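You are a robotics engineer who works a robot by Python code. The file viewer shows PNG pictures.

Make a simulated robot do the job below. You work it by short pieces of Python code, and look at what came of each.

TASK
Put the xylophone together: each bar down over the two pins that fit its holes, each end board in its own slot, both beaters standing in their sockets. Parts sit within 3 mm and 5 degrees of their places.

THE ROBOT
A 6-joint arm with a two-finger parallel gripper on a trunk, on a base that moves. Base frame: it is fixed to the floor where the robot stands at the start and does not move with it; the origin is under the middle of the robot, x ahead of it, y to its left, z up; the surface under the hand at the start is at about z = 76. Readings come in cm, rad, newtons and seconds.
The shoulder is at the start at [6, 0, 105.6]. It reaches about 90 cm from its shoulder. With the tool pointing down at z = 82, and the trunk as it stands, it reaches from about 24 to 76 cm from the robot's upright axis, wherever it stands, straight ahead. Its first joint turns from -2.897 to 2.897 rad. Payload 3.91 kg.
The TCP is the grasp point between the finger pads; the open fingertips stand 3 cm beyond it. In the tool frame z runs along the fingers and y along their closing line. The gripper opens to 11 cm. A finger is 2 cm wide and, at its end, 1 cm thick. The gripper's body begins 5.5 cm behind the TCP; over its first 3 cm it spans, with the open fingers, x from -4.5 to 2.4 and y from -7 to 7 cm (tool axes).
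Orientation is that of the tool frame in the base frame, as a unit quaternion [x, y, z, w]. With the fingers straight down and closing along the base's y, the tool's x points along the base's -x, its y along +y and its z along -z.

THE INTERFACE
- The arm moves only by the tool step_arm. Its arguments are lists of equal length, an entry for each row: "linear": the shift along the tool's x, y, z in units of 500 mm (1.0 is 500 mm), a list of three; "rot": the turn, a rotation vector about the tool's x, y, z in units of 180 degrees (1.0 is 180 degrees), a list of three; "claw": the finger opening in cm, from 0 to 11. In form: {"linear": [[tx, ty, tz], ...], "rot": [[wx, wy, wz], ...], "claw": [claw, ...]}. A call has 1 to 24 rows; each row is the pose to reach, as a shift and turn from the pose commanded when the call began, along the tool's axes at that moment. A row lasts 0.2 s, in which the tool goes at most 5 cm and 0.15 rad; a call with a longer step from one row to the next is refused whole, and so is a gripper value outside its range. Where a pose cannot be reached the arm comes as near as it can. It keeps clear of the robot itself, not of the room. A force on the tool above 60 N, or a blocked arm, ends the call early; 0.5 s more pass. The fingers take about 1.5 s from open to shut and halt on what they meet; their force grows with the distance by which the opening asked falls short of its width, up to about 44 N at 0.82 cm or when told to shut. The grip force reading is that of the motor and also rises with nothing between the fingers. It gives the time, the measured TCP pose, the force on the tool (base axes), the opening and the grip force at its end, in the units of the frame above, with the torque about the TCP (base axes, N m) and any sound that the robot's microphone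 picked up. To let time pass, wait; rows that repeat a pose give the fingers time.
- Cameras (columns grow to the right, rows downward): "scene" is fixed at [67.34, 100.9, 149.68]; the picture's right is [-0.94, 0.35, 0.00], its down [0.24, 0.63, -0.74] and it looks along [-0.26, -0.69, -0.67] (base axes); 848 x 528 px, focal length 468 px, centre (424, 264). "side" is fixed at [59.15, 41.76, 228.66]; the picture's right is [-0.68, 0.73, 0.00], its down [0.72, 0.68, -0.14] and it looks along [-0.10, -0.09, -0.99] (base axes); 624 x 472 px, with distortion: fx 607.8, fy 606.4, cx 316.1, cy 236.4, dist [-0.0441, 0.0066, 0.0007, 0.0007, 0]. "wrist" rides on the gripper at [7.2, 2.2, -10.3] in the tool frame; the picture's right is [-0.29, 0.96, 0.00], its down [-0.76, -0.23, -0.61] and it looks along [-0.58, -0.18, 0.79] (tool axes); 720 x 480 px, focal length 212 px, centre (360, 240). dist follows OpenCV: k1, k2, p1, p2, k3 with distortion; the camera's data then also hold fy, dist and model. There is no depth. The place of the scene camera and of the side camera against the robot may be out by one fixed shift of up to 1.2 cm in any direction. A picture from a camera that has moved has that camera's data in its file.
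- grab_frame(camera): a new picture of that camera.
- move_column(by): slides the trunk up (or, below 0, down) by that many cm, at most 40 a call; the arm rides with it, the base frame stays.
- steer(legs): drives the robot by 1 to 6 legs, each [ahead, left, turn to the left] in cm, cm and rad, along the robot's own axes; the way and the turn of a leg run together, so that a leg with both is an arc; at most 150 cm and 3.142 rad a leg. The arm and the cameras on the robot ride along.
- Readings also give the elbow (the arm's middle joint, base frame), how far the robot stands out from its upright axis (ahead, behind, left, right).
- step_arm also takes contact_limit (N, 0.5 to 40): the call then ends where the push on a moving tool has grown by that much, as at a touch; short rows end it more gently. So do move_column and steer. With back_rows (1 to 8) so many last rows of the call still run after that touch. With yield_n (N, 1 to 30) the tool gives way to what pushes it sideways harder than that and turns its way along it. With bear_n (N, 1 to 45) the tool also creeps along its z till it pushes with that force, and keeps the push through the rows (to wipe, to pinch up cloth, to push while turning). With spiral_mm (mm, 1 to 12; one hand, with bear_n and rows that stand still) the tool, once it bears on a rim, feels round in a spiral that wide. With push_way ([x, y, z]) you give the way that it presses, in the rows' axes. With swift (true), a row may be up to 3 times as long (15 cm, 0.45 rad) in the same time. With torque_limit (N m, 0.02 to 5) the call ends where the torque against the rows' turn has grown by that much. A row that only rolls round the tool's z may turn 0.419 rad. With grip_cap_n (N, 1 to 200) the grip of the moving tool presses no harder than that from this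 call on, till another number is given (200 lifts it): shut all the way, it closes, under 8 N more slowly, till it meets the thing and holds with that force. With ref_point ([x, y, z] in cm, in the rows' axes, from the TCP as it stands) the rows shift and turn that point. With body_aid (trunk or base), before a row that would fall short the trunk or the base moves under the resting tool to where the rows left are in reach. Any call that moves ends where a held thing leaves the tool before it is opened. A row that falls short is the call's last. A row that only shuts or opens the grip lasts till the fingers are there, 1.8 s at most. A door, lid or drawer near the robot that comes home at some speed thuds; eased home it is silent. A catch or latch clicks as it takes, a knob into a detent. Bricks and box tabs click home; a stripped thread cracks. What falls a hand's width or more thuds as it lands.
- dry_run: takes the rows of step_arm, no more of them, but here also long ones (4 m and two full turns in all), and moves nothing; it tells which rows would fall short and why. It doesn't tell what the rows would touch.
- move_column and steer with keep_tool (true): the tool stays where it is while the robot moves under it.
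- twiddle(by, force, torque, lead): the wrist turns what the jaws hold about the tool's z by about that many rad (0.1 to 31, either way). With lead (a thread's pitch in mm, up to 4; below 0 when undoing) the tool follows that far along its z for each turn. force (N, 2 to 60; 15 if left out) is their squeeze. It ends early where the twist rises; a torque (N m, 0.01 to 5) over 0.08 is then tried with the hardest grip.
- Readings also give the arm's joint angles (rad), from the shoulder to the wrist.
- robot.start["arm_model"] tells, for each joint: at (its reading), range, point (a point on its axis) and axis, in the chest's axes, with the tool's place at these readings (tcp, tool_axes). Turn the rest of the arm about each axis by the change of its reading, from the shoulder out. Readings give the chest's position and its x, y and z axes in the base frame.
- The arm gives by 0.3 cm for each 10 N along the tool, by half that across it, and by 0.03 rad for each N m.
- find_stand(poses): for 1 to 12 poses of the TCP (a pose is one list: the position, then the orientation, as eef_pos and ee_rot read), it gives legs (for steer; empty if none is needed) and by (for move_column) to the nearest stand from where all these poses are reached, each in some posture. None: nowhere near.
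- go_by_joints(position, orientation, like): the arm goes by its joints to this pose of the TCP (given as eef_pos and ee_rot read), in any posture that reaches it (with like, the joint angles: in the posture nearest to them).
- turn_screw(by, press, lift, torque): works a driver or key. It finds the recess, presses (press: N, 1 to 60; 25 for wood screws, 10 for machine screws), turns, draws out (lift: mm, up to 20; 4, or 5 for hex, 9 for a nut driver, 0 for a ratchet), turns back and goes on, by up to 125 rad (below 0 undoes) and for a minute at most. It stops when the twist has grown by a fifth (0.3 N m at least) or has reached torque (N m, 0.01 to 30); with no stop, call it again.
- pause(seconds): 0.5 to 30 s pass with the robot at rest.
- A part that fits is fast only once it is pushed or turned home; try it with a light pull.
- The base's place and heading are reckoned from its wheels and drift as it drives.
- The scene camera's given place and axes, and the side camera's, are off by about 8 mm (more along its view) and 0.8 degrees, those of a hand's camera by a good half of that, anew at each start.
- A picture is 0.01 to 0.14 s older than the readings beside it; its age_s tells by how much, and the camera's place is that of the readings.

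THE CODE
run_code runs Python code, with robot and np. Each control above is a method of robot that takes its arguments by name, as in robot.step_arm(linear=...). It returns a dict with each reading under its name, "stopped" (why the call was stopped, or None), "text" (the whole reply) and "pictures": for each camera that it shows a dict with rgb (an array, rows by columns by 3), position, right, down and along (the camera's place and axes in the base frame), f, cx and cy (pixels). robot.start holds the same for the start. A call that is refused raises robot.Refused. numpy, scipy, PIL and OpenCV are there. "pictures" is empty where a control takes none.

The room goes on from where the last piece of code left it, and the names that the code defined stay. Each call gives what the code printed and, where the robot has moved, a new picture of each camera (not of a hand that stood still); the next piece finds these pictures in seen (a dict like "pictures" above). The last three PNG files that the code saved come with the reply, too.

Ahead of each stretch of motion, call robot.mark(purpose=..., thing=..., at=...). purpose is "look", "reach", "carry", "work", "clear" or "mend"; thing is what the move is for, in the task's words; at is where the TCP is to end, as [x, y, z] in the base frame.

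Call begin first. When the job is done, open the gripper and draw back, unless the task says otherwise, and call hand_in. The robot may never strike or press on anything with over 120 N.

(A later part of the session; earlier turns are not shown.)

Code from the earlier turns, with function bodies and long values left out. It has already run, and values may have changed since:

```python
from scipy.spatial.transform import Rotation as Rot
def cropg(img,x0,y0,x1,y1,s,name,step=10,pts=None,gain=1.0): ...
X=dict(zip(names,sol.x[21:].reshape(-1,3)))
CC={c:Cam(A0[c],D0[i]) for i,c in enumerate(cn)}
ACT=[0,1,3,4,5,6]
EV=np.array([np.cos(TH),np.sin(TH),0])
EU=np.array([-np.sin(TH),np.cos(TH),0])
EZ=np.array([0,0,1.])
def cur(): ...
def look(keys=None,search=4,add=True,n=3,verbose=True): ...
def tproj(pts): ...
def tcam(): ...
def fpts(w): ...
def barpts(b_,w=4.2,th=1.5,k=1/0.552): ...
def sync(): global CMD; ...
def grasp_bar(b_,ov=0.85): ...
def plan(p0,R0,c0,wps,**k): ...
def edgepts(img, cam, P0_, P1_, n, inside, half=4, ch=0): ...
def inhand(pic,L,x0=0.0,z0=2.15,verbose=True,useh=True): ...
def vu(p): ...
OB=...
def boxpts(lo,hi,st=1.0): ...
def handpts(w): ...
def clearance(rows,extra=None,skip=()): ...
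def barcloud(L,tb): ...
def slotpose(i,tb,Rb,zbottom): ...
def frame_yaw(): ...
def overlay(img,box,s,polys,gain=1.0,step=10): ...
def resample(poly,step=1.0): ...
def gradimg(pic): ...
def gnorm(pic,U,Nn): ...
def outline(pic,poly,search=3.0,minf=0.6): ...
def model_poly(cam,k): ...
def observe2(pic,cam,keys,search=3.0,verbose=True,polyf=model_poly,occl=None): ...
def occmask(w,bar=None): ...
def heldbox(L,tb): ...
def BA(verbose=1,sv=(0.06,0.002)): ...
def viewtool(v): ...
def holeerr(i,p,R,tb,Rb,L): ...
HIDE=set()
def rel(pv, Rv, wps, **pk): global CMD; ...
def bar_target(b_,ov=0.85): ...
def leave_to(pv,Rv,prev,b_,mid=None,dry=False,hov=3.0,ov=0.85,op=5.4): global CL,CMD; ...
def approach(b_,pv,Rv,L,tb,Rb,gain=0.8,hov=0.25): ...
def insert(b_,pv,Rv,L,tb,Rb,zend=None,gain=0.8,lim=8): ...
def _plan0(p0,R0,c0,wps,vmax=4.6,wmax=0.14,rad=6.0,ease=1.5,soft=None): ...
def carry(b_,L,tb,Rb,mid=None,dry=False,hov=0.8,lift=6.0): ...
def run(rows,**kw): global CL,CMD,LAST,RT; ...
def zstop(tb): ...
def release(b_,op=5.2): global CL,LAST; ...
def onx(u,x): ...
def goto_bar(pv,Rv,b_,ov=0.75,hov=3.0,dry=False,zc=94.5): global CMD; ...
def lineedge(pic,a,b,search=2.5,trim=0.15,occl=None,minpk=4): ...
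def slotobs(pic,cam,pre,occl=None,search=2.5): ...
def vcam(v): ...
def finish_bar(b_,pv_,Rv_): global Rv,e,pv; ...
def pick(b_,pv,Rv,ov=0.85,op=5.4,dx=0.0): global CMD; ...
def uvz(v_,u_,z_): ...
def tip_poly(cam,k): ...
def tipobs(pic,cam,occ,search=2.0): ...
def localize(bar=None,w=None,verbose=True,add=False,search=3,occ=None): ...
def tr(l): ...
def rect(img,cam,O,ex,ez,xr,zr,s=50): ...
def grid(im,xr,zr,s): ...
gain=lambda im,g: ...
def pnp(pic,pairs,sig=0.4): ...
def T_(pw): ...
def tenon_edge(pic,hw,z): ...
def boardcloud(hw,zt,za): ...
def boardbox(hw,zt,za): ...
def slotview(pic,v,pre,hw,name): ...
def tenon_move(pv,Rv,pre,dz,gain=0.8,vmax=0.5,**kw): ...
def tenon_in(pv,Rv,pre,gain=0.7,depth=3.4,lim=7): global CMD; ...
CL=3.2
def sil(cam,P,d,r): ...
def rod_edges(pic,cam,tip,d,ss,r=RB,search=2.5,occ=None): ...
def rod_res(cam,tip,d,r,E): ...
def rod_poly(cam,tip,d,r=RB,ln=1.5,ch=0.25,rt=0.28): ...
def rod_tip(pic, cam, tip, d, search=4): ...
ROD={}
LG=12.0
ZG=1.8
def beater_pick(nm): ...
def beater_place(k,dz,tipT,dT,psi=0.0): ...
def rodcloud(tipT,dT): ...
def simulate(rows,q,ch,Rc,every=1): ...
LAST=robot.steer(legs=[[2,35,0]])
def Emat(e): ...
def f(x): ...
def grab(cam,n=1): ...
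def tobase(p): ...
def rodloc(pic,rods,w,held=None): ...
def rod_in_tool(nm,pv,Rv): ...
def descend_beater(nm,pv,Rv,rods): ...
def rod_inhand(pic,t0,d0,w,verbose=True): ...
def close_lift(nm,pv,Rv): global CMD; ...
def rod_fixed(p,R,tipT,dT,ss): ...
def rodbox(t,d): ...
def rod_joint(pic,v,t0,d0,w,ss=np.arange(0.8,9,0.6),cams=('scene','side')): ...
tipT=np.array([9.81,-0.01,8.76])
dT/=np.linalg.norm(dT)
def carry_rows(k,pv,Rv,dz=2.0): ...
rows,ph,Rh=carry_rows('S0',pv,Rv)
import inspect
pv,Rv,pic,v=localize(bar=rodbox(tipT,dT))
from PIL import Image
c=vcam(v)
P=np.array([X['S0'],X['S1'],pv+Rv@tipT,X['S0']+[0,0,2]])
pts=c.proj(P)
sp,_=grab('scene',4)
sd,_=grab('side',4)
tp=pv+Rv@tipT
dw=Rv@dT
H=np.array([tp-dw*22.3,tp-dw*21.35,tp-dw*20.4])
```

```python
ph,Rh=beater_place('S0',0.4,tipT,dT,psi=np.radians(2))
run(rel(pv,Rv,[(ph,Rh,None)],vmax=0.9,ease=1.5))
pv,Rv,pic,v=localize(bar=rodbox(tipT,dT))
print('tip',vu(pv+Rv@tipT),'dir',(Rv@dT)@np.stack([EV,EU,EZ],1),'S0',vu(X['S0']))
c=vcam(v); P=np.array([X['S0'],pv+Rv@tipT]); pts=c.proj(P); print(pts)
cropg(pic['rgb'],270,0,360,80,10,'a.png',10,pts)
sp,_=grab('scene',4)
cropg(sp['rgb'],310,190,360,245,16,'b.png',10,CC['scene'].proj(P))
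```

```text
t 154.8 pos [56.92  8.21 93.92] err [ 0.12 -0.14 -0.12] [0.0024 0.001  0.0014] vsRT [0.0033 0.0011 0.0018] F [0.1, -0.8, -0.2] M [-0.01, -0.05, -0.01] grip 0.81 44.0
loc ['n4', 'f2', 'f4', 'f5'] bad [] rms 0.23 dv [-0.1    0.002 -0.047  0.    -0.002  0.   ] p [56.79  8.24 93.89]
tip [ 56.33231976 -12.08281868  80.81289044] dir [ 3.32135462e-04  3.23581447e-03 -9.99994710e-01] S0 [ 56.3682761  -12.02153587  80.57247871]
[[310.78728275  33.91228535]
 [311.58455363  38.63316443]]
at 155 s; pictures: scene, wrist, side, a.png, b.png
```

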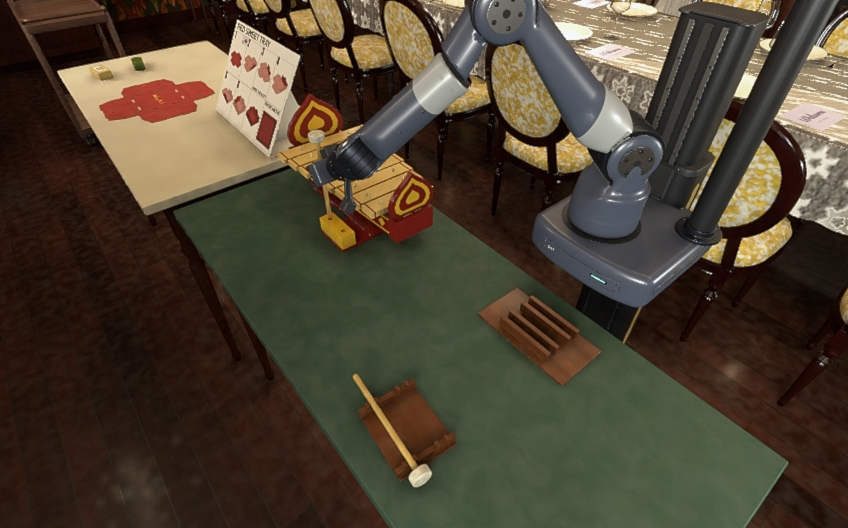

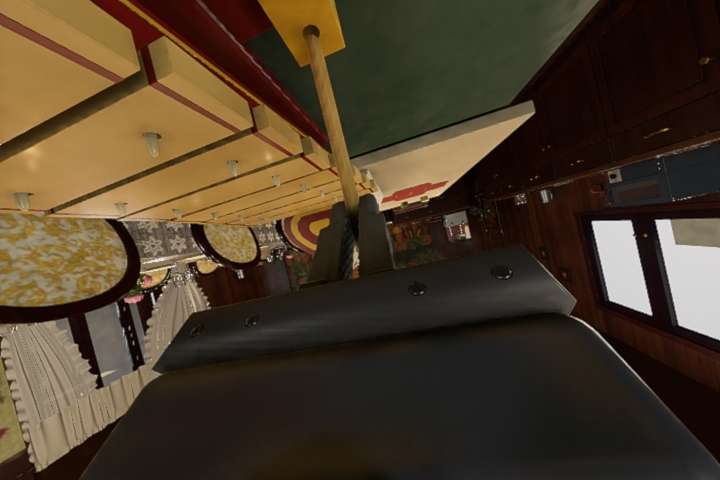

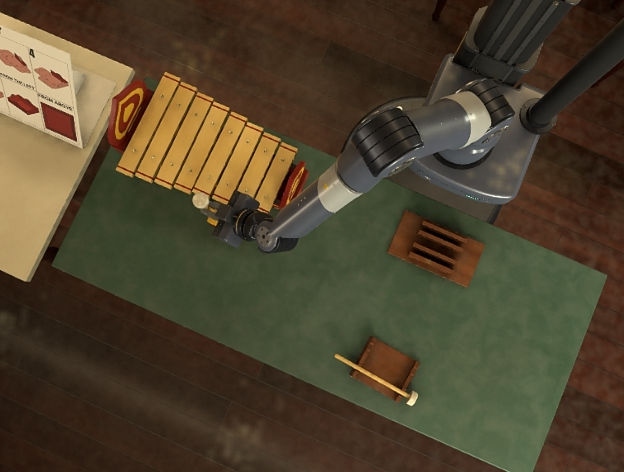

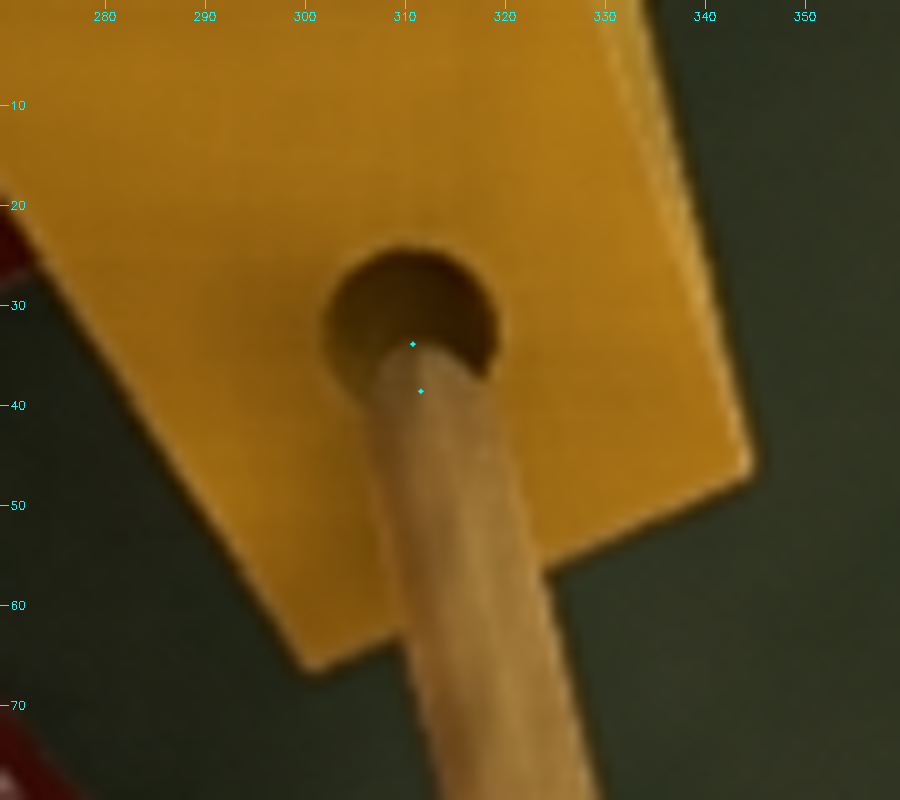

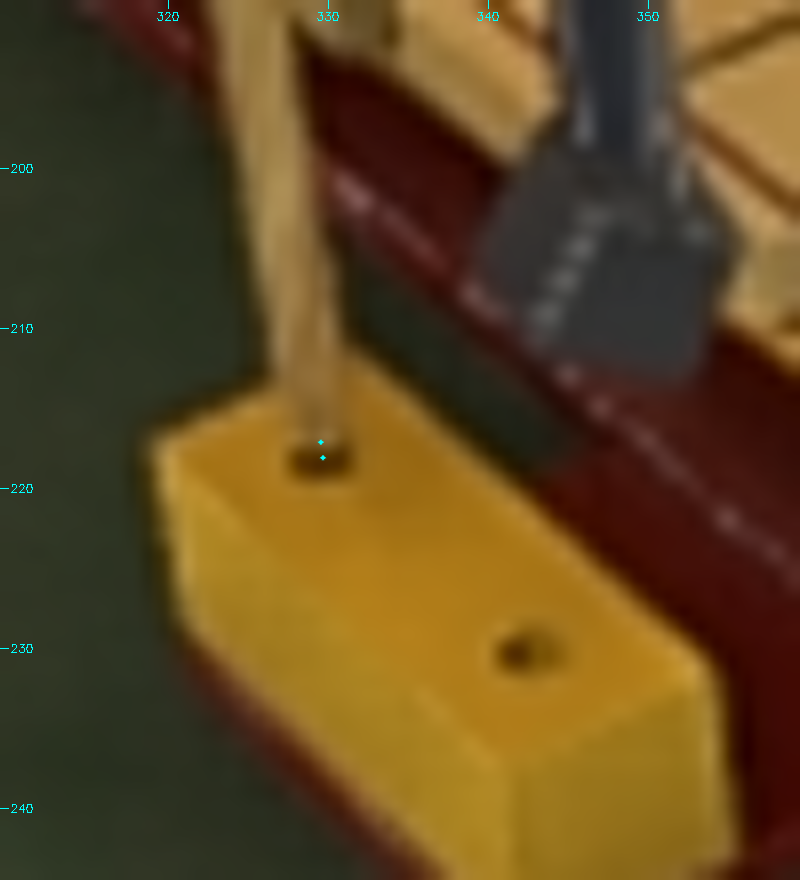

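```python
ph,Rh=beater_place('S0',-4.2,tipT,dT,psi=np.radians(2))
d=X['S0']+0.04*EU-(pv+Rv@tipT); d[2]=0
rows=rel(pv,Rv,[(pv+0.8*d+[0,0,-0.3],Rv,None),(pv+0.8*d+[0,0,-4.4],Rv,None)],vmax=0.5,rad=0.1)
print(len(rows))
print(clearance(rows))
```

```text
11
{'frame': (3.4, 9), 'pins': (2.8, 9), 'small': (3.3, 4), 'bars3': (1.2, 8), 'bars4': (2.8, 9)}
at 155 s; pictures: none, as the robot has not moved
```

```python
p_before=cur()[0]; pv0=pv.copy()
r=run(rows,contact_limit=6)
print('moved',vu(cur()[0])-vu(p_before))
pv,Rv,pic,v=localize(bar=rodbox(tipT,dT))
print('tip',vu(pv+Rv@tipT),'dir',(Rv@dT)@np.stack([EV,EU,EZ],1),'S0',vu(X['S0']))
c=vcam(v); P=np.array([X['S0'],pv+Rv@tipT]); pts=c.proj(P); print(pts)
cropg(pic['rgb'],280,50,380,150,9,'a.png',10,pts)
sp,_=grab('scene',4)
cropg(sp['rgb'],295,110,385,260,7,'b.png',10,CC['scene'].proj(P))
```

```text
STOPPED stopped in row 11: the force on the tool changed by as much as was ask
t 157.6 pos [57.04  8.35 90.07] err [0. 0. 0.] [0. 0. 0.] vsRT [-0.0008  0.0036  0.0011] F [-0.6, -0.6, 0.8] M [-0.01, 0.04, -0.04] grip 0.81 44.3
moved [ 0.16609483  0.09037835 -3.85274501]
loc ['n5', 'f3'] bad ['f4'] rms 0.19 dv [-0.084 -0.026 -0.054  0.    -0.002  0.001] p [56.94  8.39 90.01]
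tip [ 56.47328836 -12.01905041  76.94015342] dir [-3.01591856e-03  9.42898449e-04 -9.99995008e-01] S0 [ 56.3682761  -12.02153587  80.57247871]
[[323.46317538  94.24391473]
 [311.58455363  38.63316443]]
at 158 s; pictures: scene, wrist, side, a.png, b.png
```

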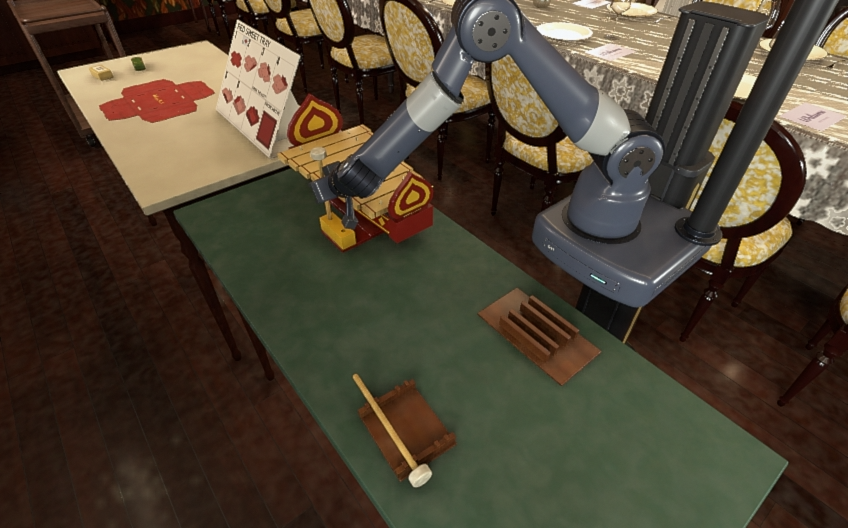

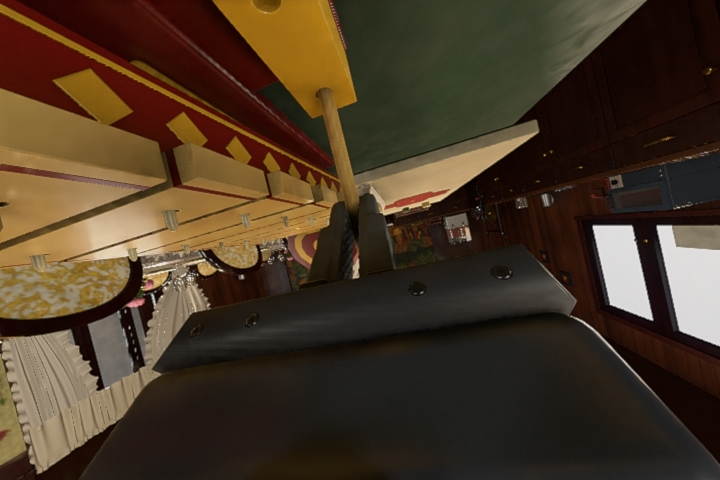

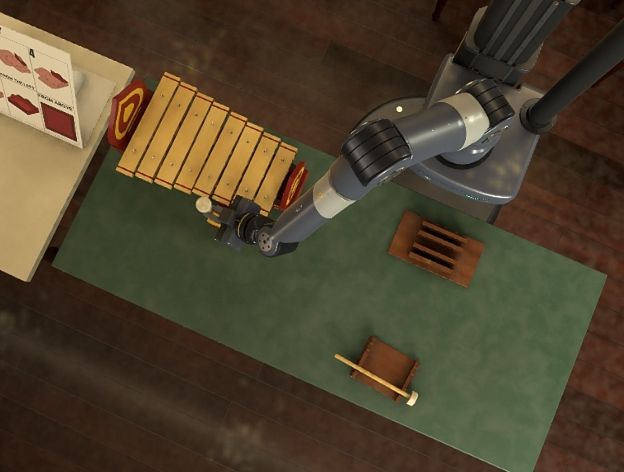

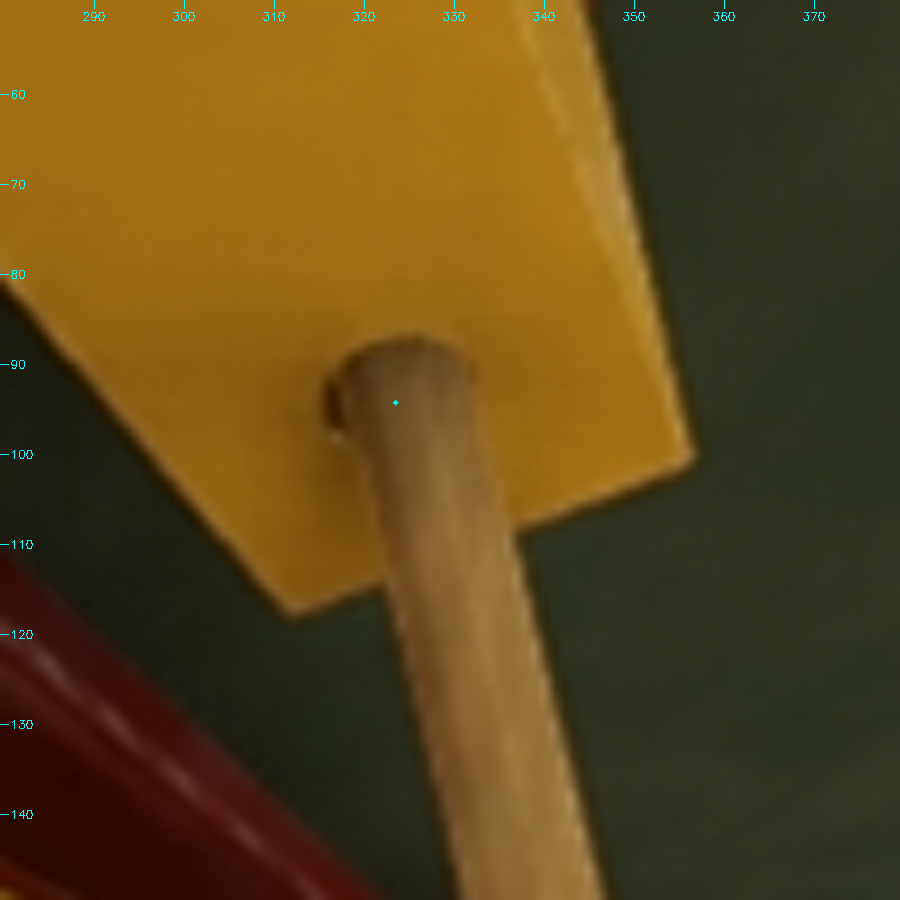

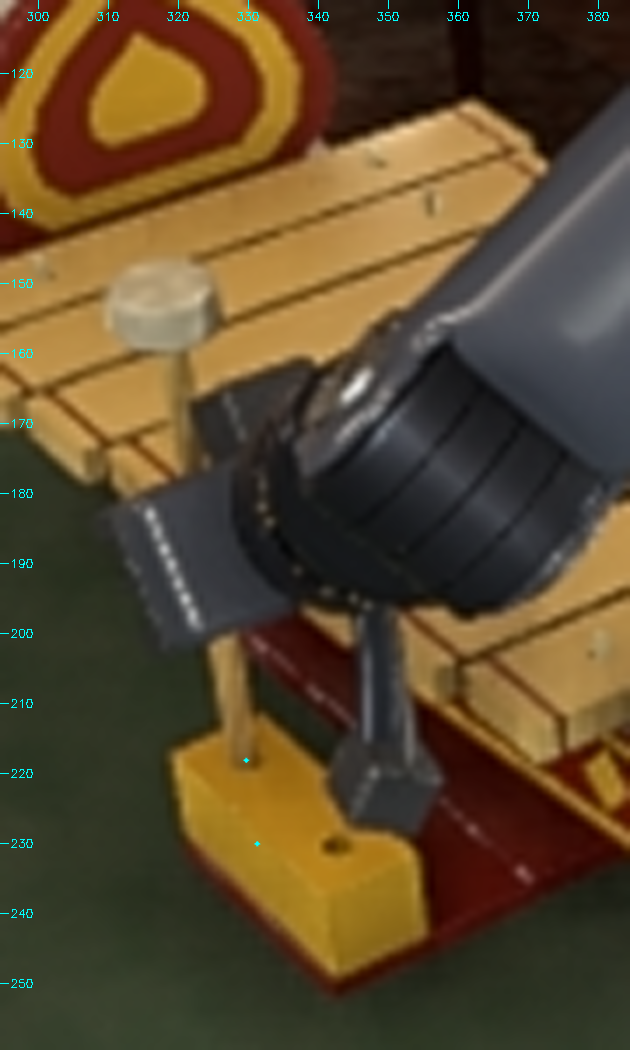

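```python
print(OB, LG, ZG)
pg,Rg=beater_pick(2)
print(vu(pg), np.degrees(Rot.from_matrix(Rg@Rv.T).magnitude()), Rot.from_matrix(Rg@Rv.T).as_rotvec()@np.stack([EV,EU,EZ],1))
print(LAST['text'])
```

```text
{'frame': ((33.5, -43.5, 76), (52.2, 4.2, 85.1)), 'pins': ((34.5, -37, 76), (51, -1.5, 87.9)), 'sock': ((54, -14.8, 76), (59, -3.5, 80.7)), 'chest': ((-10, 15, 80), (29, 52, 89)), 'armbase': ((6, 25, 80), (25, 43, 112)), 'card': ((20, -90, 76), (66, -49, 102)), 'bars': ((29.3, -38.2, 85), (56.5, -29, 86.8)), 'big': ((34.4, -41.3, 85), (51.4, -40, 98.4)), 'rack': ((36, 34.7, 76), (45.7, 46.8, 79)), 'small': ((36.7, 2, 85), (49, 3.2, 95.3)), 'bars2': ((31, -29, 85), (55.1, -19.4, 86.8)), 'bars3': ((32, -19.4, 85), (53.9, -9.6, 86.8)), 'bars4': ((33, -9.6, 85), (52.5, 0, 86.8)), 'b2': ((74.8, 28, 76), (79.3, 50.5, 79)), 'h2': ((75.3, 48.1, 76), (79.3, 50.5, 80.4))} 12.0 1.8
[76.49095077 41.00335223 80.0121698 ] 177.56760218656035 [0.1435203  2.18031958 2.19778818]
time: 157.6
eef_pos: [56.9, 7.66, 90.04]
ee_rot: [0.527, 0.715, -0.274, 0.368]
ft_force: [-0.6, -0.6, 0.8]
moment: [-0.01, 0.04, -0.04]
grip_width: 0.81
gripper_force: 44.3
joint angles: [0.606, 0.988, 0.0, 1.382, -1.436, 0.773, 2.126]
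elbow: [31.84, 29.29, 128.2]
joints allow a turn about the tool's z of: [0.873, -5.061]
trunk travel left (down, up): [-49.7, 9.3]
robot x, y, heading: [-1.91, 34.7, 0.339]
stands out: [53.1, 29.6, 29.6, 48.3]
chest position: [-1.79, 34.68, 105.61]
chest axes: [[0.9419, 0.3358, -0.0007], [-0.3358, 0.9419, 0.0003], [0.0008, -0.0001, 1.0]]
stopped in row 11: the force on the tool changed by as much as was asked; the commanded pose now lies on the row's line, as far along as the tool got
at 158 s; pictures: none, as the robot has not moved
```

```python
B=np.stack([EV,EU,EZ],1)
p1,R1=beater_pick(1)
print(Rot.from_matrix(R1@Rv.T).as_rotvec()@B, np.degrees(Rot.from_matrix(R1@Rv.T).magnitude()))
print(R1.T@B, Rg.T@B, Rv.T@B)
print(ACT); print([ (j['range']) for j in robot.start['arm_model']['joints']] if 'joints' in robot.start['arm_model'] else robot.start['arm_model'])
print(LAST.keys())
```

```text
[0.14462281 2.17974195 2.197247  ] 177.52526657755095
[[-0.07660341 -0.81556238  0.57357644]
 [-0.99561782  0.09351549  0.        ]
 [-0.05363828 -0.57106292 -0.81915204]] [[-7.57536036e-02 -8.15641749e-01  5.73576436e-01]
 [-9.95714721e-01  9.24780743e-02  1.38777878e-17]
 [-5.30432443e-02 -5.71118501e-01 -8.19152044e-01]] [[ 0.01821962  0.57841649 -0.81553811]
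 [ 0.99935519 -0.03577596 -0.00304772]
 [-0.03093951 -0.81495672 -0.57869534]]
[0, 1, 3, 4, 5, 6]
{'at': [0.2508, 0.36198, 0.0, 1.55614, 0.0, 1.2233, -0.2508], 'range': [[-2.86234, 2.86234], [-1.46608, 2.05949], [0.0, 0.0], [0.03491, 2.6529], [-2.86234, 2.86234], [-2.00713, 2.00713], [-3.00197, 3.00197]], 'point': [[5.95, -0.02, -16.54], [5.94, -0.03, 0.02], [9.69, -0.99, 10.23], [15.7, -2.54, 35.13], [24.5, -4.79, 28.65], [45.32, -10.13, 20.88], [45.32, -10.12, 13.88]], 'axis': [[0.0005, 0.0002, -1.0], [0.2483, 0.9687, 0.0004], [0.0, 0.0, 0.0], [0.2483, 0.9687, 0.0004], [0.911, -0.2333, -0.34], [0.2482, 0.9687, 0.0003], [0.0006, 0.0002, -1.0]], 'slides': [False, False, False, False, False, False, False], 'tcp': [45.33, -10.12, 0.38], 'tool_axes': [[-1.0, 0.0, -0.0006], [0.0, 1.0, 0.0002], [0.0006, 0.0002, -1.0]]}
dict_keys(['stopped', 'text', 'time', 'eef_pos', 'ee_rot', 'ft_force', 'moment', 'grip_width', 'gripper_force', 'joint angles', 'elbow', "joints allow a turn about the tool's z of", 'trunk travel left (down, up)', 'robot x, y, heading', 'stands out', 'chest position', 'chest axes', 'stopped in row 11', 'pictures'])
at 158 s; pictures: none, as the robot has not moved
```

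```python
OB['b1']=((55.85,-12.55,76),(56.9,-11.5,97.4)); OB['h1']=((54.3,-14.1,97.2),(58.5,-9.9,99.4))
def ret_rows(pv,Rv,c0=2.4):
    pg,Rg=beater_pick(2); ph=pg+[0,0,3.2]
    return plan(pv,Rv,c0,[(pv+3.2*EU+2.0*EZ,Rv,2.4),(pv+13*EU+7*EV+6*EZ,None,None),(uvz(74.5,33,92),None,None),(ph+[0,0,2.5],Rg,3.4),(ph,Rg,3.4)],vmax=4.8,wmax=0.147,rad=8,ease=1.5)
rows=ret_rows(pv,Rv); print(len(rows)); print(clearance([(pv,Rv,2.4)]+rows))
ch=np.array(LAST['chest position']); Rc=np.array(LAST['chest axes']).T
q=simulate(rows,np.array(LAST['joint angles']),ch+(cur()[0]-np.array(LAST['eef_pos'])),Rc,2)
```

```text
26
{'frame': (3.2, 0), 'pins': (3.1, 0), 'small': (2.2, 1), 'bars3': (0.8, 0), 'bars4': (2.7, 0), 'b2': (1.2, 25), 'b1': (0.4, 1), 'h1': (1.2, 0)}
0 [56.6 -9.2 90.8] [ 0.58  0.96  1.42 -1.43  0.79  2.14] 0.0 dq 0.04
2 [58.7 -4.4 93.2] [ 0.48  0.88  1.47 -1.36  0.83  1.93] 0.0 dq 0.15
4 [61.5 -0.4 94.7] [ 0.4   0.85  1.46 -1.29  0.85  1.62] 0.0 dq 0.16
6 [63.8  3.9 95.4] [ 0.31  0.83  1.45 -1.21  0.87  1.31] 0.0 dq 0.15
8 [65.8  8.6 95.2] [ 0.22  0.83  1.44 -1.13  0.9   1.03] 0.0 dq 0.14
10 [67.5 13.4 94.6] [ 0.13  0.84  1.41 -1.04  0.93  0.74] 0.0 dq 0.15
12 [69.2 18.3 93.9] [ 0.05  0.87  1.35 -0.94  0.98  0.44] 0.0 dq 0.15
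14 [71.  23.1 93.3] [-0.03  0.91  1.26 -0.84  1.05  0.13] 0.0 dq 0.15
16 [72.7 27.9 92.7] [-0.11  0.97  1.15 -0.75  1.14 -0.17] 0.0 dq 0.15
18 [74.2 32.6 91.5] [-0.17  1.05  1.   -0.67  1.25 -0.47] 0.0 dq 0.15
20 [75.4 36.8 89. ] [-0.23  1.16  0.85 -0.61  1.35 -0.75] 0.0 dq 0.14
22 [76.4 40.5 85.9] [-0.28  1.3   0.67 -0.57  1.45 -1.02] 0.0 dq 0.13
24 [76.5 41.  83.5] [-0.28  1.35  0.63 -0.57  1.44 -1.03] 0.0 dq 0.02
25 [76.5 41.  83.2] [-0.28  1.36  0.63 -0.57  1.44 -1.03] 0.0 dq 0.01
at 158 s; pictures: none, as the robot has not moved
```

```python
pb=pv+3.2*EU+2.0*EZ
robot.mark(purpose="clear",thing="first beater",at=tobase(pb))
CMD=(pv,Rv)
run([(pv,Rv,2.4),(pv+0.4*(pb-pv),Rv,2.4),(pb,Rv,2.4)])
sp,_=grab('scene',3); pic,_=grab('wrist',3)
H=np.array([X['S0']+[0,0,-3.6+21.35]]); print(CC['scene'].proj(H))
cropg(sp['rgb'],295,110,385,260,7,'b.png',10,CC['scene'].proj(H))
```

```text
t 158.9 pos [56.07 11.43 92.08] err [0.18 0.01 0.07] [-0.0044 -0.0064  0.0036] vsRT [-0.0044 -0.0034  0.0026] F [-0.5, -0.5, 0.2] M [0.0, -0.01, -0.01] grip 2.39 0.0
[[318.8500325  152.37037813]]
at 159 s; pictures: scene, wrist, side, b.png
```

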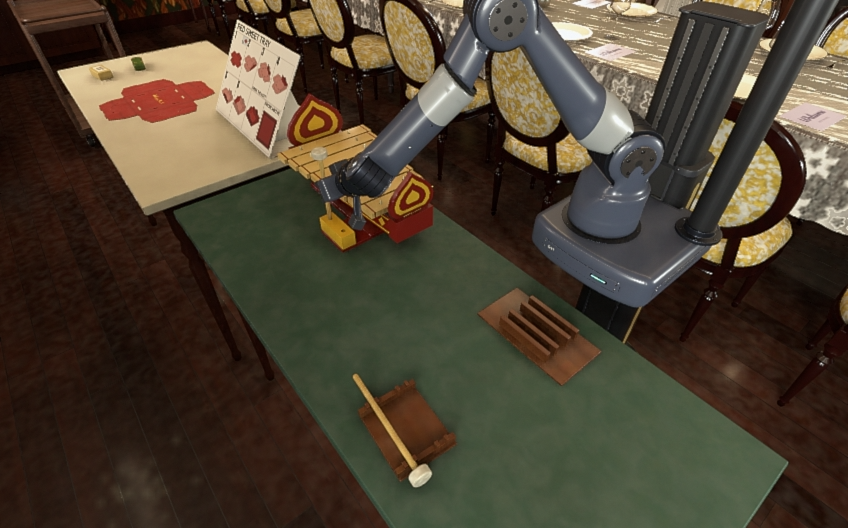

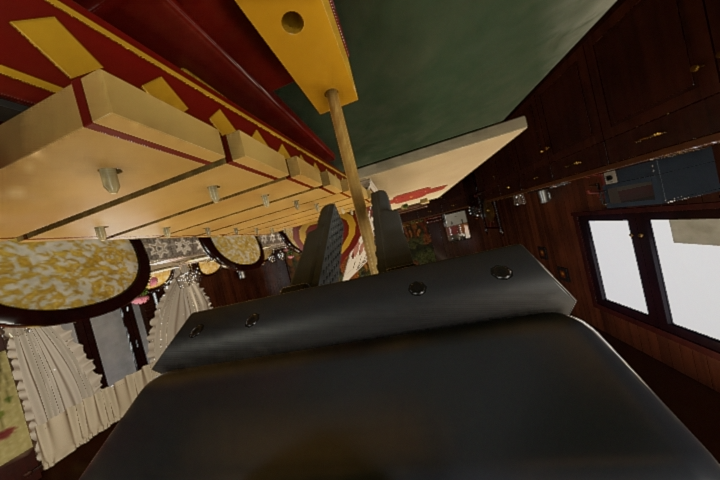

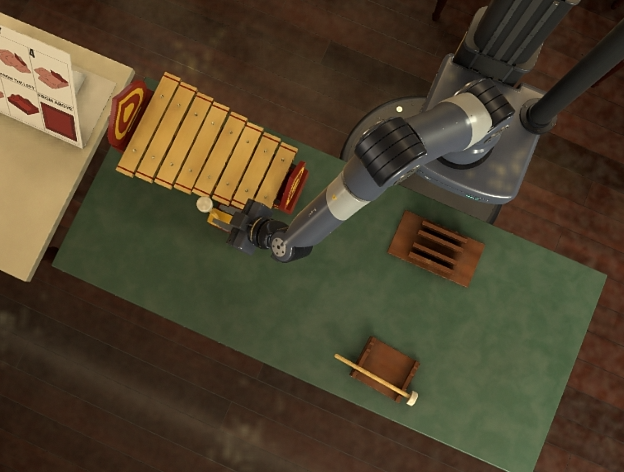

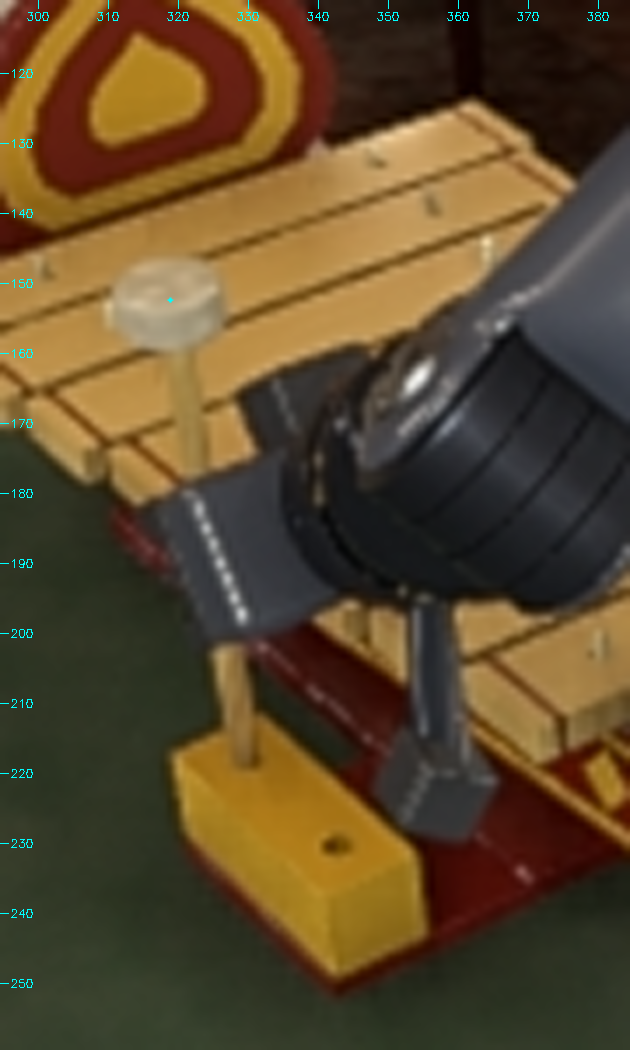

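```python
HIDE.add('S0')
pg,Rg=beater_pick(2); ph=pg+[0,0,3.2]
rows=plan(*CMD,CL,[(pv+13*EU+6*EV+6*EZ,None,None),(uvz(74.5,33,92),None,None),(ph+[0,0,2.0],Rg,3.4),(ph,Rg,3.4)],vmax=4.8,wmax=0.148,rad=8,ease=1.5)
print(len(rows)); cl=clearance([(CMD[0],CMD[1],2.4)]+rows); print(cl)
if len(rows)>24:
    rows=plan(*CMD,CL,[(pv+13*EU+6*EV+6*EZ,None,None),(uvz(74.5,33,92),None,None),(ph+[0,0,1.2],Rg,3.4),(ph,Rg,3.4)],vmax=4.8,wmax=0.149,rad=8,ease=1.3)
    print(len(rows)); cl=clearance([(CMD[0],CMD[1],2.4)]+rows); print(cl)
print(max(Rot.from_matrix(rows[i][1].T@rows[i+1][1]).magnitude() for i in range(len(rows)-1)))
```

```text
25
{'pins': (3.7, 0), 'small': (2.0, 0), 'bars3': (2.7, 0), 'bars4': (3.2, 0), 'b2': (1.2, 24), 'b1': (1.3, 0)}
24
{'pins': (3.7, 0), 'small': (2.0, 0), 'bars3': (2.7, 0), 'bars4': (3.2, 0), 'b2': (1.2, 23), 'b1': (1.3, 0)}
0.14743338733404457
at 159 s; pictures: none, as the robot has not moved
```

```python
robot.mark(purpose="reach",thing="second beater",at=tobase(pg))
run(rows)
pic,_=grab('wrist',4); pv,Rv,v=rodloc(pic,(2,),3.4); print([x.round(3) for x in rod_in_tool(2,pv,Rv)]); print(vu(pv)-vu(pg))
c=vcam(v); pts=c.proj(np.array([ROD[2][0]+s*ROD[2][1] for s in (0,2,4,8,10,12,14)]))
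cropg(pic['rgb'],260,20,440,260,4,'a.png',20,pts)
```

```text
t 164.9 pos [59.05 63.5  83.5 ] err [ 0.02 -0.13  0.29] [ 0.0033  0.0007 -0.0052] vsRT [ 0.0016 -0.0014 -0.0019] F [0.2, 0.5, -0.3] M [-0.02, 0.04, 0.01] grip 3.4 0.1
rodloc {2: 32} [2] rms 0.19 [-0.035  0.079  0.022 -0.001 -0.     0.   ] [76.54 40.95 83.49]
[array([ 7.814, -0.02 , 11.52 ]), array([ 0.819, -0.006,  0.574]), array([0.   , 0.033, 6.04 ])]
[ 0.04453374 -0.05015403  3.47558099]
at 165 s; pictures: scene, wrist, side, a.png
```

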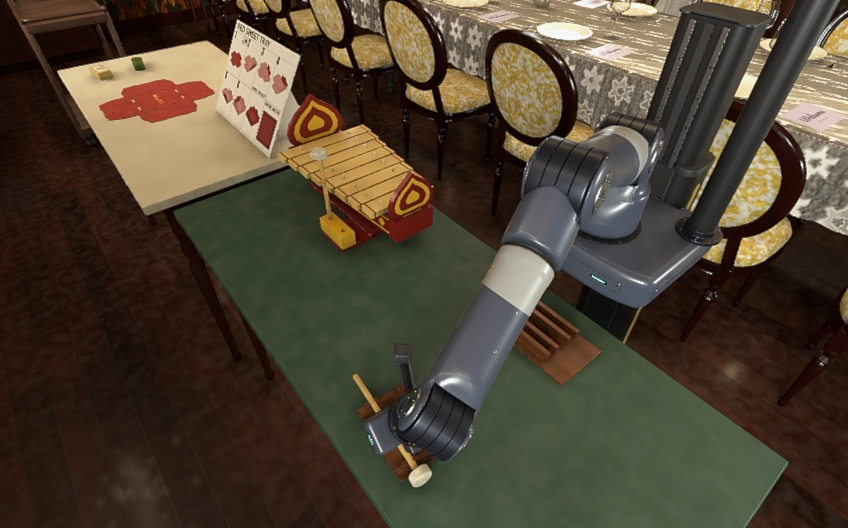

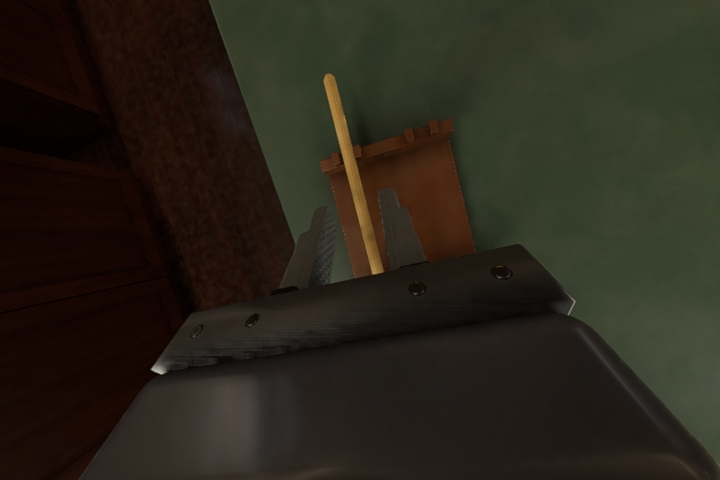

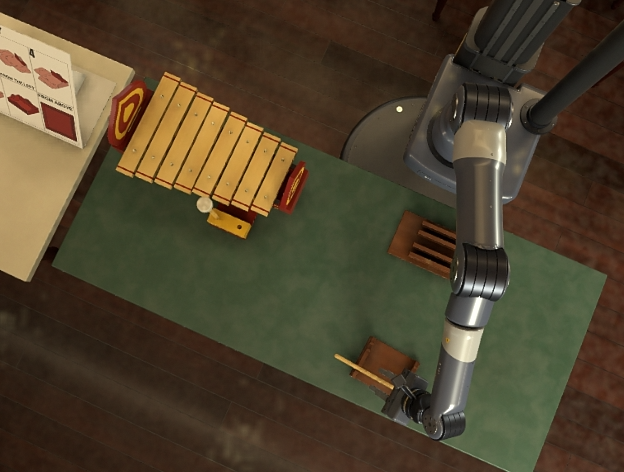

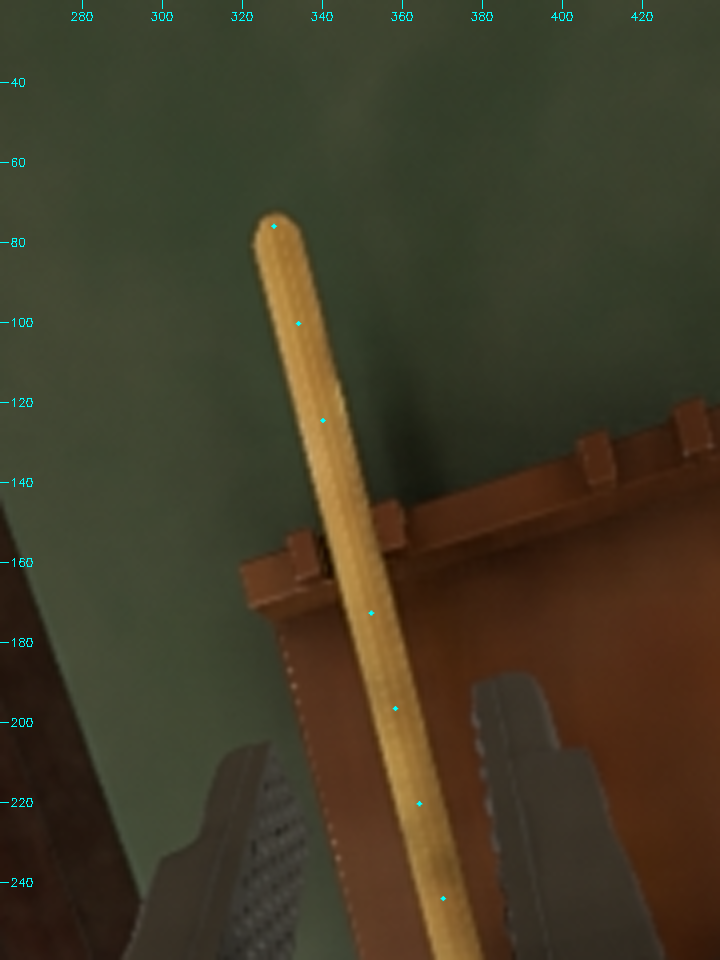

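```python
pv,Rv,pic=descend_beater(2,pv,Rv,(2,))
print(vu(pv)-vu(pg))
```

```text
t 166.4 pos [59.18 63.57 79.91] err [ 0.13 -0.04 -0.1 ] [-0.0013  0.001   0.0054] vsRT [ 0.001  -0.0003  0.0036] F [-0.1, -0.1, -0.1] M [-0.02, 0.0, 0.01] grip 2.4 0.1
rodloc {2: 24} [2] rms 0.24 [ 0.148  0.076  0.046 -0.001  0.001  0.002] [76.5  41.04 79.85]
[array([9.925, 0.054, 8.615]), array([0.816, 0.004, 0.577]), array([-0.   ,  0.008,  1.598])]
[ 0.01031082  0.03772383 -0.16464815]
at 166 s; pictures: scene, wrist, side
```

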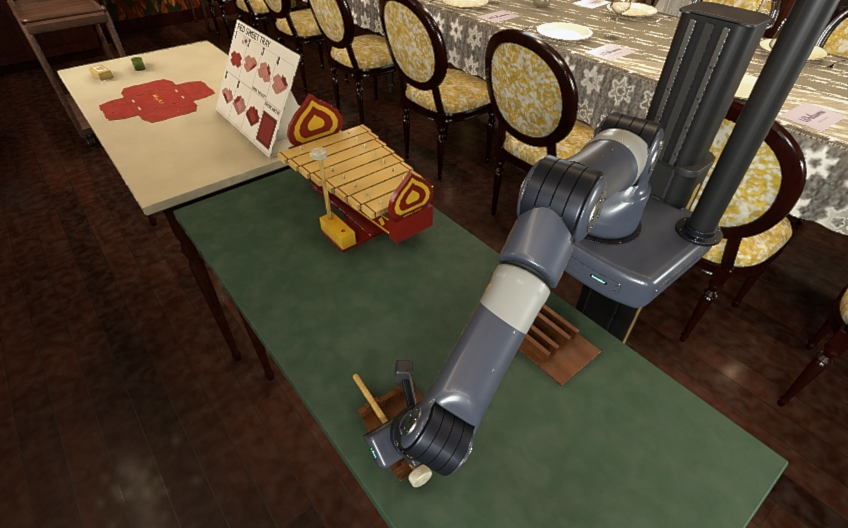

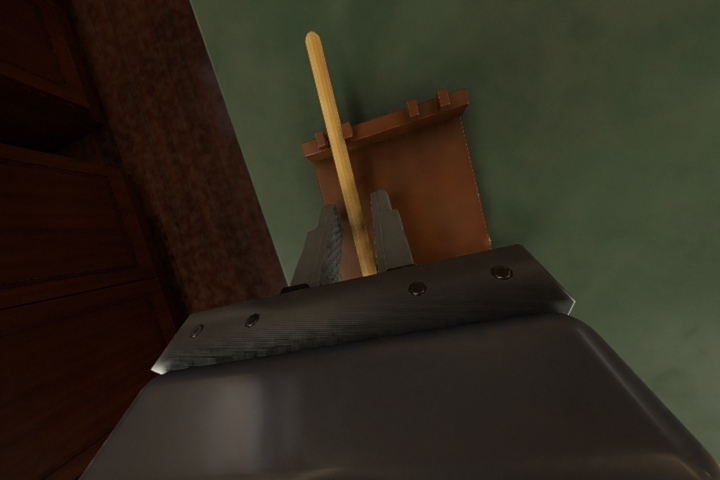

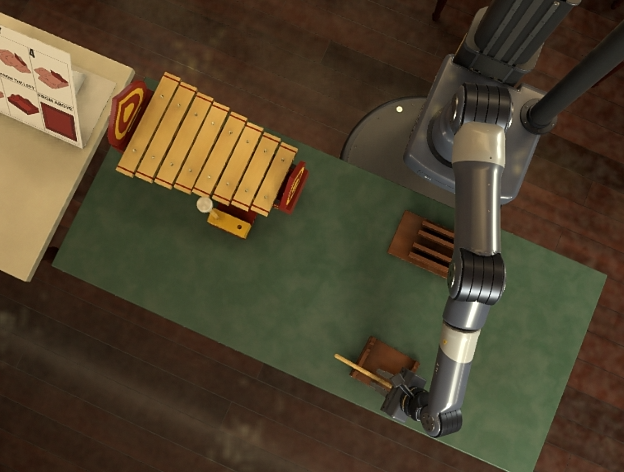

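```python
t_pre,d_pre,g_pre=rod_in_tool(2,pv,Rv)
t,d,pic=close_lift(2,pv,Rv)
print(t_pre,d_pre,t,d)
cropg(pic['rgb'],280,15,400,215,5,'a.png',10,tcam().proj(np.array([t_pre-s*d_pre for s in (0,2,4,6,8,10)])))
```

```text
t 167.1 pos [59.22 63.56 79.92] err [ 0.19 -0.1   0.08] [-0.0022 -0.0003  0.0015] vsRT [-0.0001  0.0004  0.0027] F [0.4, -0.4, -1.0] M [0.04, 0.0, 0.0] grip 0.81 44.7
['mean force: [0.11, 0.03, 0.15]']
rod in hand [ 9.929 -0.036  8.706] [ 0.815  -0.0033  0.5794] x [-0.026  0.04  -0.003  0.003  0.056] n 42 rms 0.35 tip px [310.3  36.2]
t 168.5 pos [59.04 63.53 86.99] err [ 0.02 -0.13  0.14] [-0.0021  0.0026  0.0009] vsRT [0.     0.0032 0.0014] F [0.0, 0.3, -0.3] M [-0.02, 0.01, -0.01] grip 0.81 44.7
rod in hand [ 9.923 -0.023  8.672] [ 0.8154 -0.0025  0.5788] x [-0.022  0.025 -0.003  0.002  0.032] n 42 rms 0.16 tip px [310.4  36.2]
[9.92451886 0.05386409 8.61549532] [0.81647968 0.00378966 0.57736173] [ 9.92334428 -0.02288479  8.67219156] [ 0.81543777 -0.00250692  0.57883932]
at 169 s; pictures: scene, wrist, side, a.png
```

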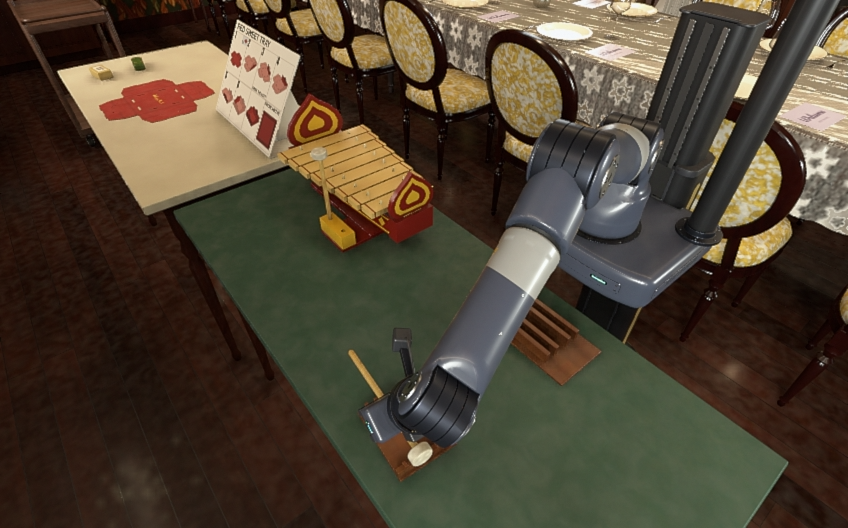

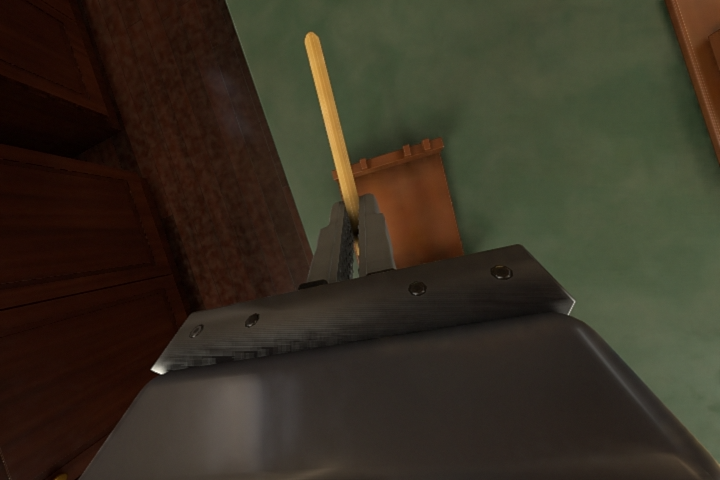

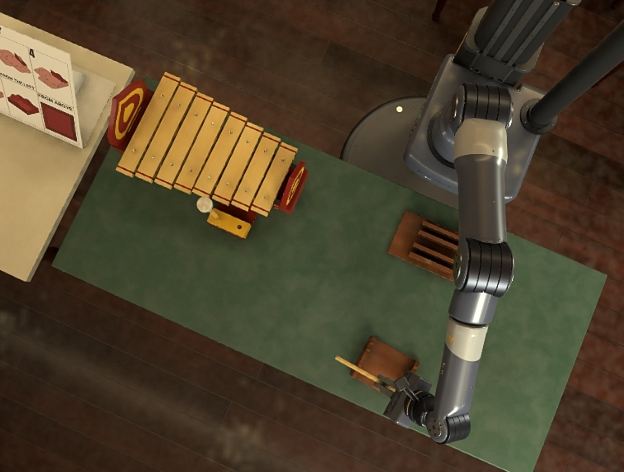

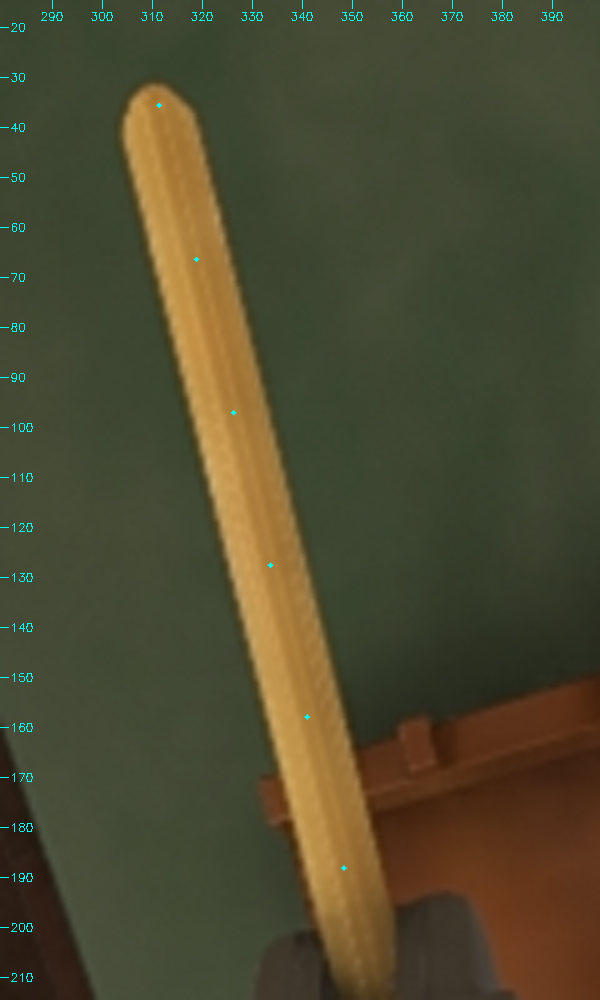

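```python
tipT,dT=t.copy(),d.copy(); OB.pop('b2',None); OB.pop('h2',None)
for psi in (2,8,14,20):
    pa,Ra=beater_place('S1',2,tipT,dT,psi=np.radians(psi)); pe,Re=beater_place('S1',-3.8,tipT,dT,psi=np.radians(psi))
    print(psi,clearance([(pa,Ra,0.8),(pe,Re,0.8),(pe,Re,2.4),(pe,Re,2.4)],rodcloud(tipT,dT),skip=('sock',)))
```

```text
2 {'frame': (3.0, 2), 'pins': (2.9, 2), 'small': (1.6, 0), 'bars3': (2.9, 2), 'bars4': (1.7, 2), 'b1': (3.7, 0), 'h1': (2.1, 0)}
8 {'frame': (2.9, 2), 'pins': (3.0, 2), 'small': (2.4, 2), 'bars3': (3.1, 2), 'bars4': (1.7, 2), 'b1': (3.7, 2), 'h1': (2.1, 2)}
14 {'frame': (2.9, 2), 'pins': (3.0, 2), 'small': (3.1, 2), 'bars3': (3.2, 0), 'bars4': (1.7, 2), 'b1': (3.5, 0), 'h1': (2.0, 0)}
20 {'frame': (2.9, 2), 'pins': (2.9, 2), 'small': (3.7, 2), 'bars3': (3.3, 0), 'bars4': (1.7, 2), 'b1': (3.3, 2), 'h1': (2.0, 0)}
at 169 s; pictures: none, as the robot has not moved
```

```python
PSI=np.radians(10)
pv,Rv=cur()
ph,Rh=beater_place('S1',1.6,tipT,dT,psi=PSI)
rows=plan(pv,Rv,CL,[(uvz(75,35,96.0),None,None),(ph+[0,0,4.0]+7*EV+7*EU,None,None),(ph+[0,0,1.4],None,None),(ph,Rh,None)],vmax=4.8,wmax=0.147,rad=8,ease=1.5)
print(len(rows), np.degrees(Rot.from_matrix(Rh@Rv.T).magnitude()), Rot.from_matrix(Rh@Rv.T).as_rotvec()@B)
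OB['rest']=((67,32,76),(79,47,79.2))
print(clearance([(pv,Rv,0.8)]+rows,rodcloud(tipT,dT)))
ch=np.array(LAST['chest position']); Rc=np.array(LAST['chest axes']).T
q=simulate(rows,np.array(LAST['joint angles']),ch+(pv-np.array(LAST['eef_pos'])),Rc,2)
for p_,R_,c_ in rows[::2]+rows[-1:]: print(vu(p_+R_@tipT).round(1), vu(p_+R_@(tipT-22*dT)).round(1))
```

```text
24 176.1844244033608 [0.28645824 2.15052562 2.17917319]
{'frame': (3.7, 23), 'sock': (1.5, 23), 'small': (3.0, 23), 'bars3': (3.9, 23), 'bars4': (3.4, 23), 'b1': (3.6, 22), 'h1': (2.6, 22)}
0 [76.4 40.4 87.7] [-0.27  1.27  0.67 -0.56  1.48 -1.12] 0.0 dq 0.05
2 [75.7 37.6 92. ] [-0.23  1.19  0.69 -0.55  1.55 -1.45] 0.0 dq 0.18
4 [74.6 34.1 95.2] [-0.17  1.12  0.73 -0.56  1.59 -1.79] 0.0 dq 0.17
6 [73.1 29.4 96.6] [-0.11  1.07  0.81 -0.59  1.59 -2.12] 0.0 dq 0.16
8 [71.3 24.4 97.1] [-0.03  1.03  0.89 -0.64  1.55 -2.43] 0.0 dq 0.16
10 [69.5 19.3 97.6] [ 0.04  0.99  0.97 -0.71  1.51 -2.75] 0.0 dq 0.16
12 [67.8 14.3 98.1] [ 0.11  0.96  1.06 -0.8   1.44 -3.  ] 0.81 dq 0.1
13 [66.9 11.8 98.3] [ 0.13  0.93  1.17 -0.9   1.36 -3.  ] 3.07 dq 0.11
14 [66.   9.2 98.6] [ 0.16  0.9   1.27 -1.02  1.28 -3.  ] 5.13 dq 0.12
15 [65.1  6.7 98.8] [ 0.19  0.88  1.38 -1.16  1.19 -3.  ] 6.97 dq 0.14
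16 [64.1  4.3 98.9] [ 0.24  0.86  1.48 -1.32  1.1  -3.  ] 8.48 dq 0.16
17 [62.8  2.1 98.8] [ 0.3   0.85  1.57 -1.49  1.02 -3.  ] 9.62 dq 0.17
18 [61.2  0.  98.4] [ 0.37  0.83  1.66 -1.68  0.95 -3.  ] 10.44 dq 0.18
19 [59.5 -1.8 97.7] [ 0.44  0.82  1.73 -1.87  0.88 -3.  ] 10.97 dq 0.19
20 [57.8 -3.5 97.1] [ 0.52  0.81  1.79 -2.05  0.82 -3.  ] 11.36 dq 0.19
21 [56.7 -4.6 96.5] [ 0.58  0.81  1.82 -2.19  0.78 -3.  ] 11.59 dq 0.14
22 [56.6 -4.7 95.6] [ 0.6   0.82  1.83 -2.25  0.76 -3.  ] 11.68 dq 0.06
23 [56.6 -4.7 95.3] [ 0.6   0.83  1.83 -2.27  0.76 -3.  ] 11.71 dq 0.02
[75.6 27.3 86.3] [76.8 49.3 86.5]
[77.2 24.7 90.1] [74.1 46.4 91.1]
[78.3 21.7 92.5] [71.2 42.4 95.1]
[78.5 18.1 92.6] [68.1 36.9 97.4]
[78.  14.4 91.6] [65.2 30.6 99.3]
[76.8 11.  90.4] [ 62.9  24.2 101.2]
[75.   7.6 89.3] [ 61.2  17.7 103.2]
[72.5  4.2 88.2] [ 60.   11.2 105. ]
[69.2  0.8 87.3] [ 59.3   4.9 106.5]
[64.5 -2.3 85.8] [ 58.   -0.4 106.8]
[58.9 -5.1 84.1] [ 56.4  -4.6 105.9]
[56.5 -6.  82.4] [ 56.3  -6.  104.4]
[56.4 -6.  82.2] [ 56.4  -6.  104.2]
at 169 s; pictures: none, as the robot has not moved
```

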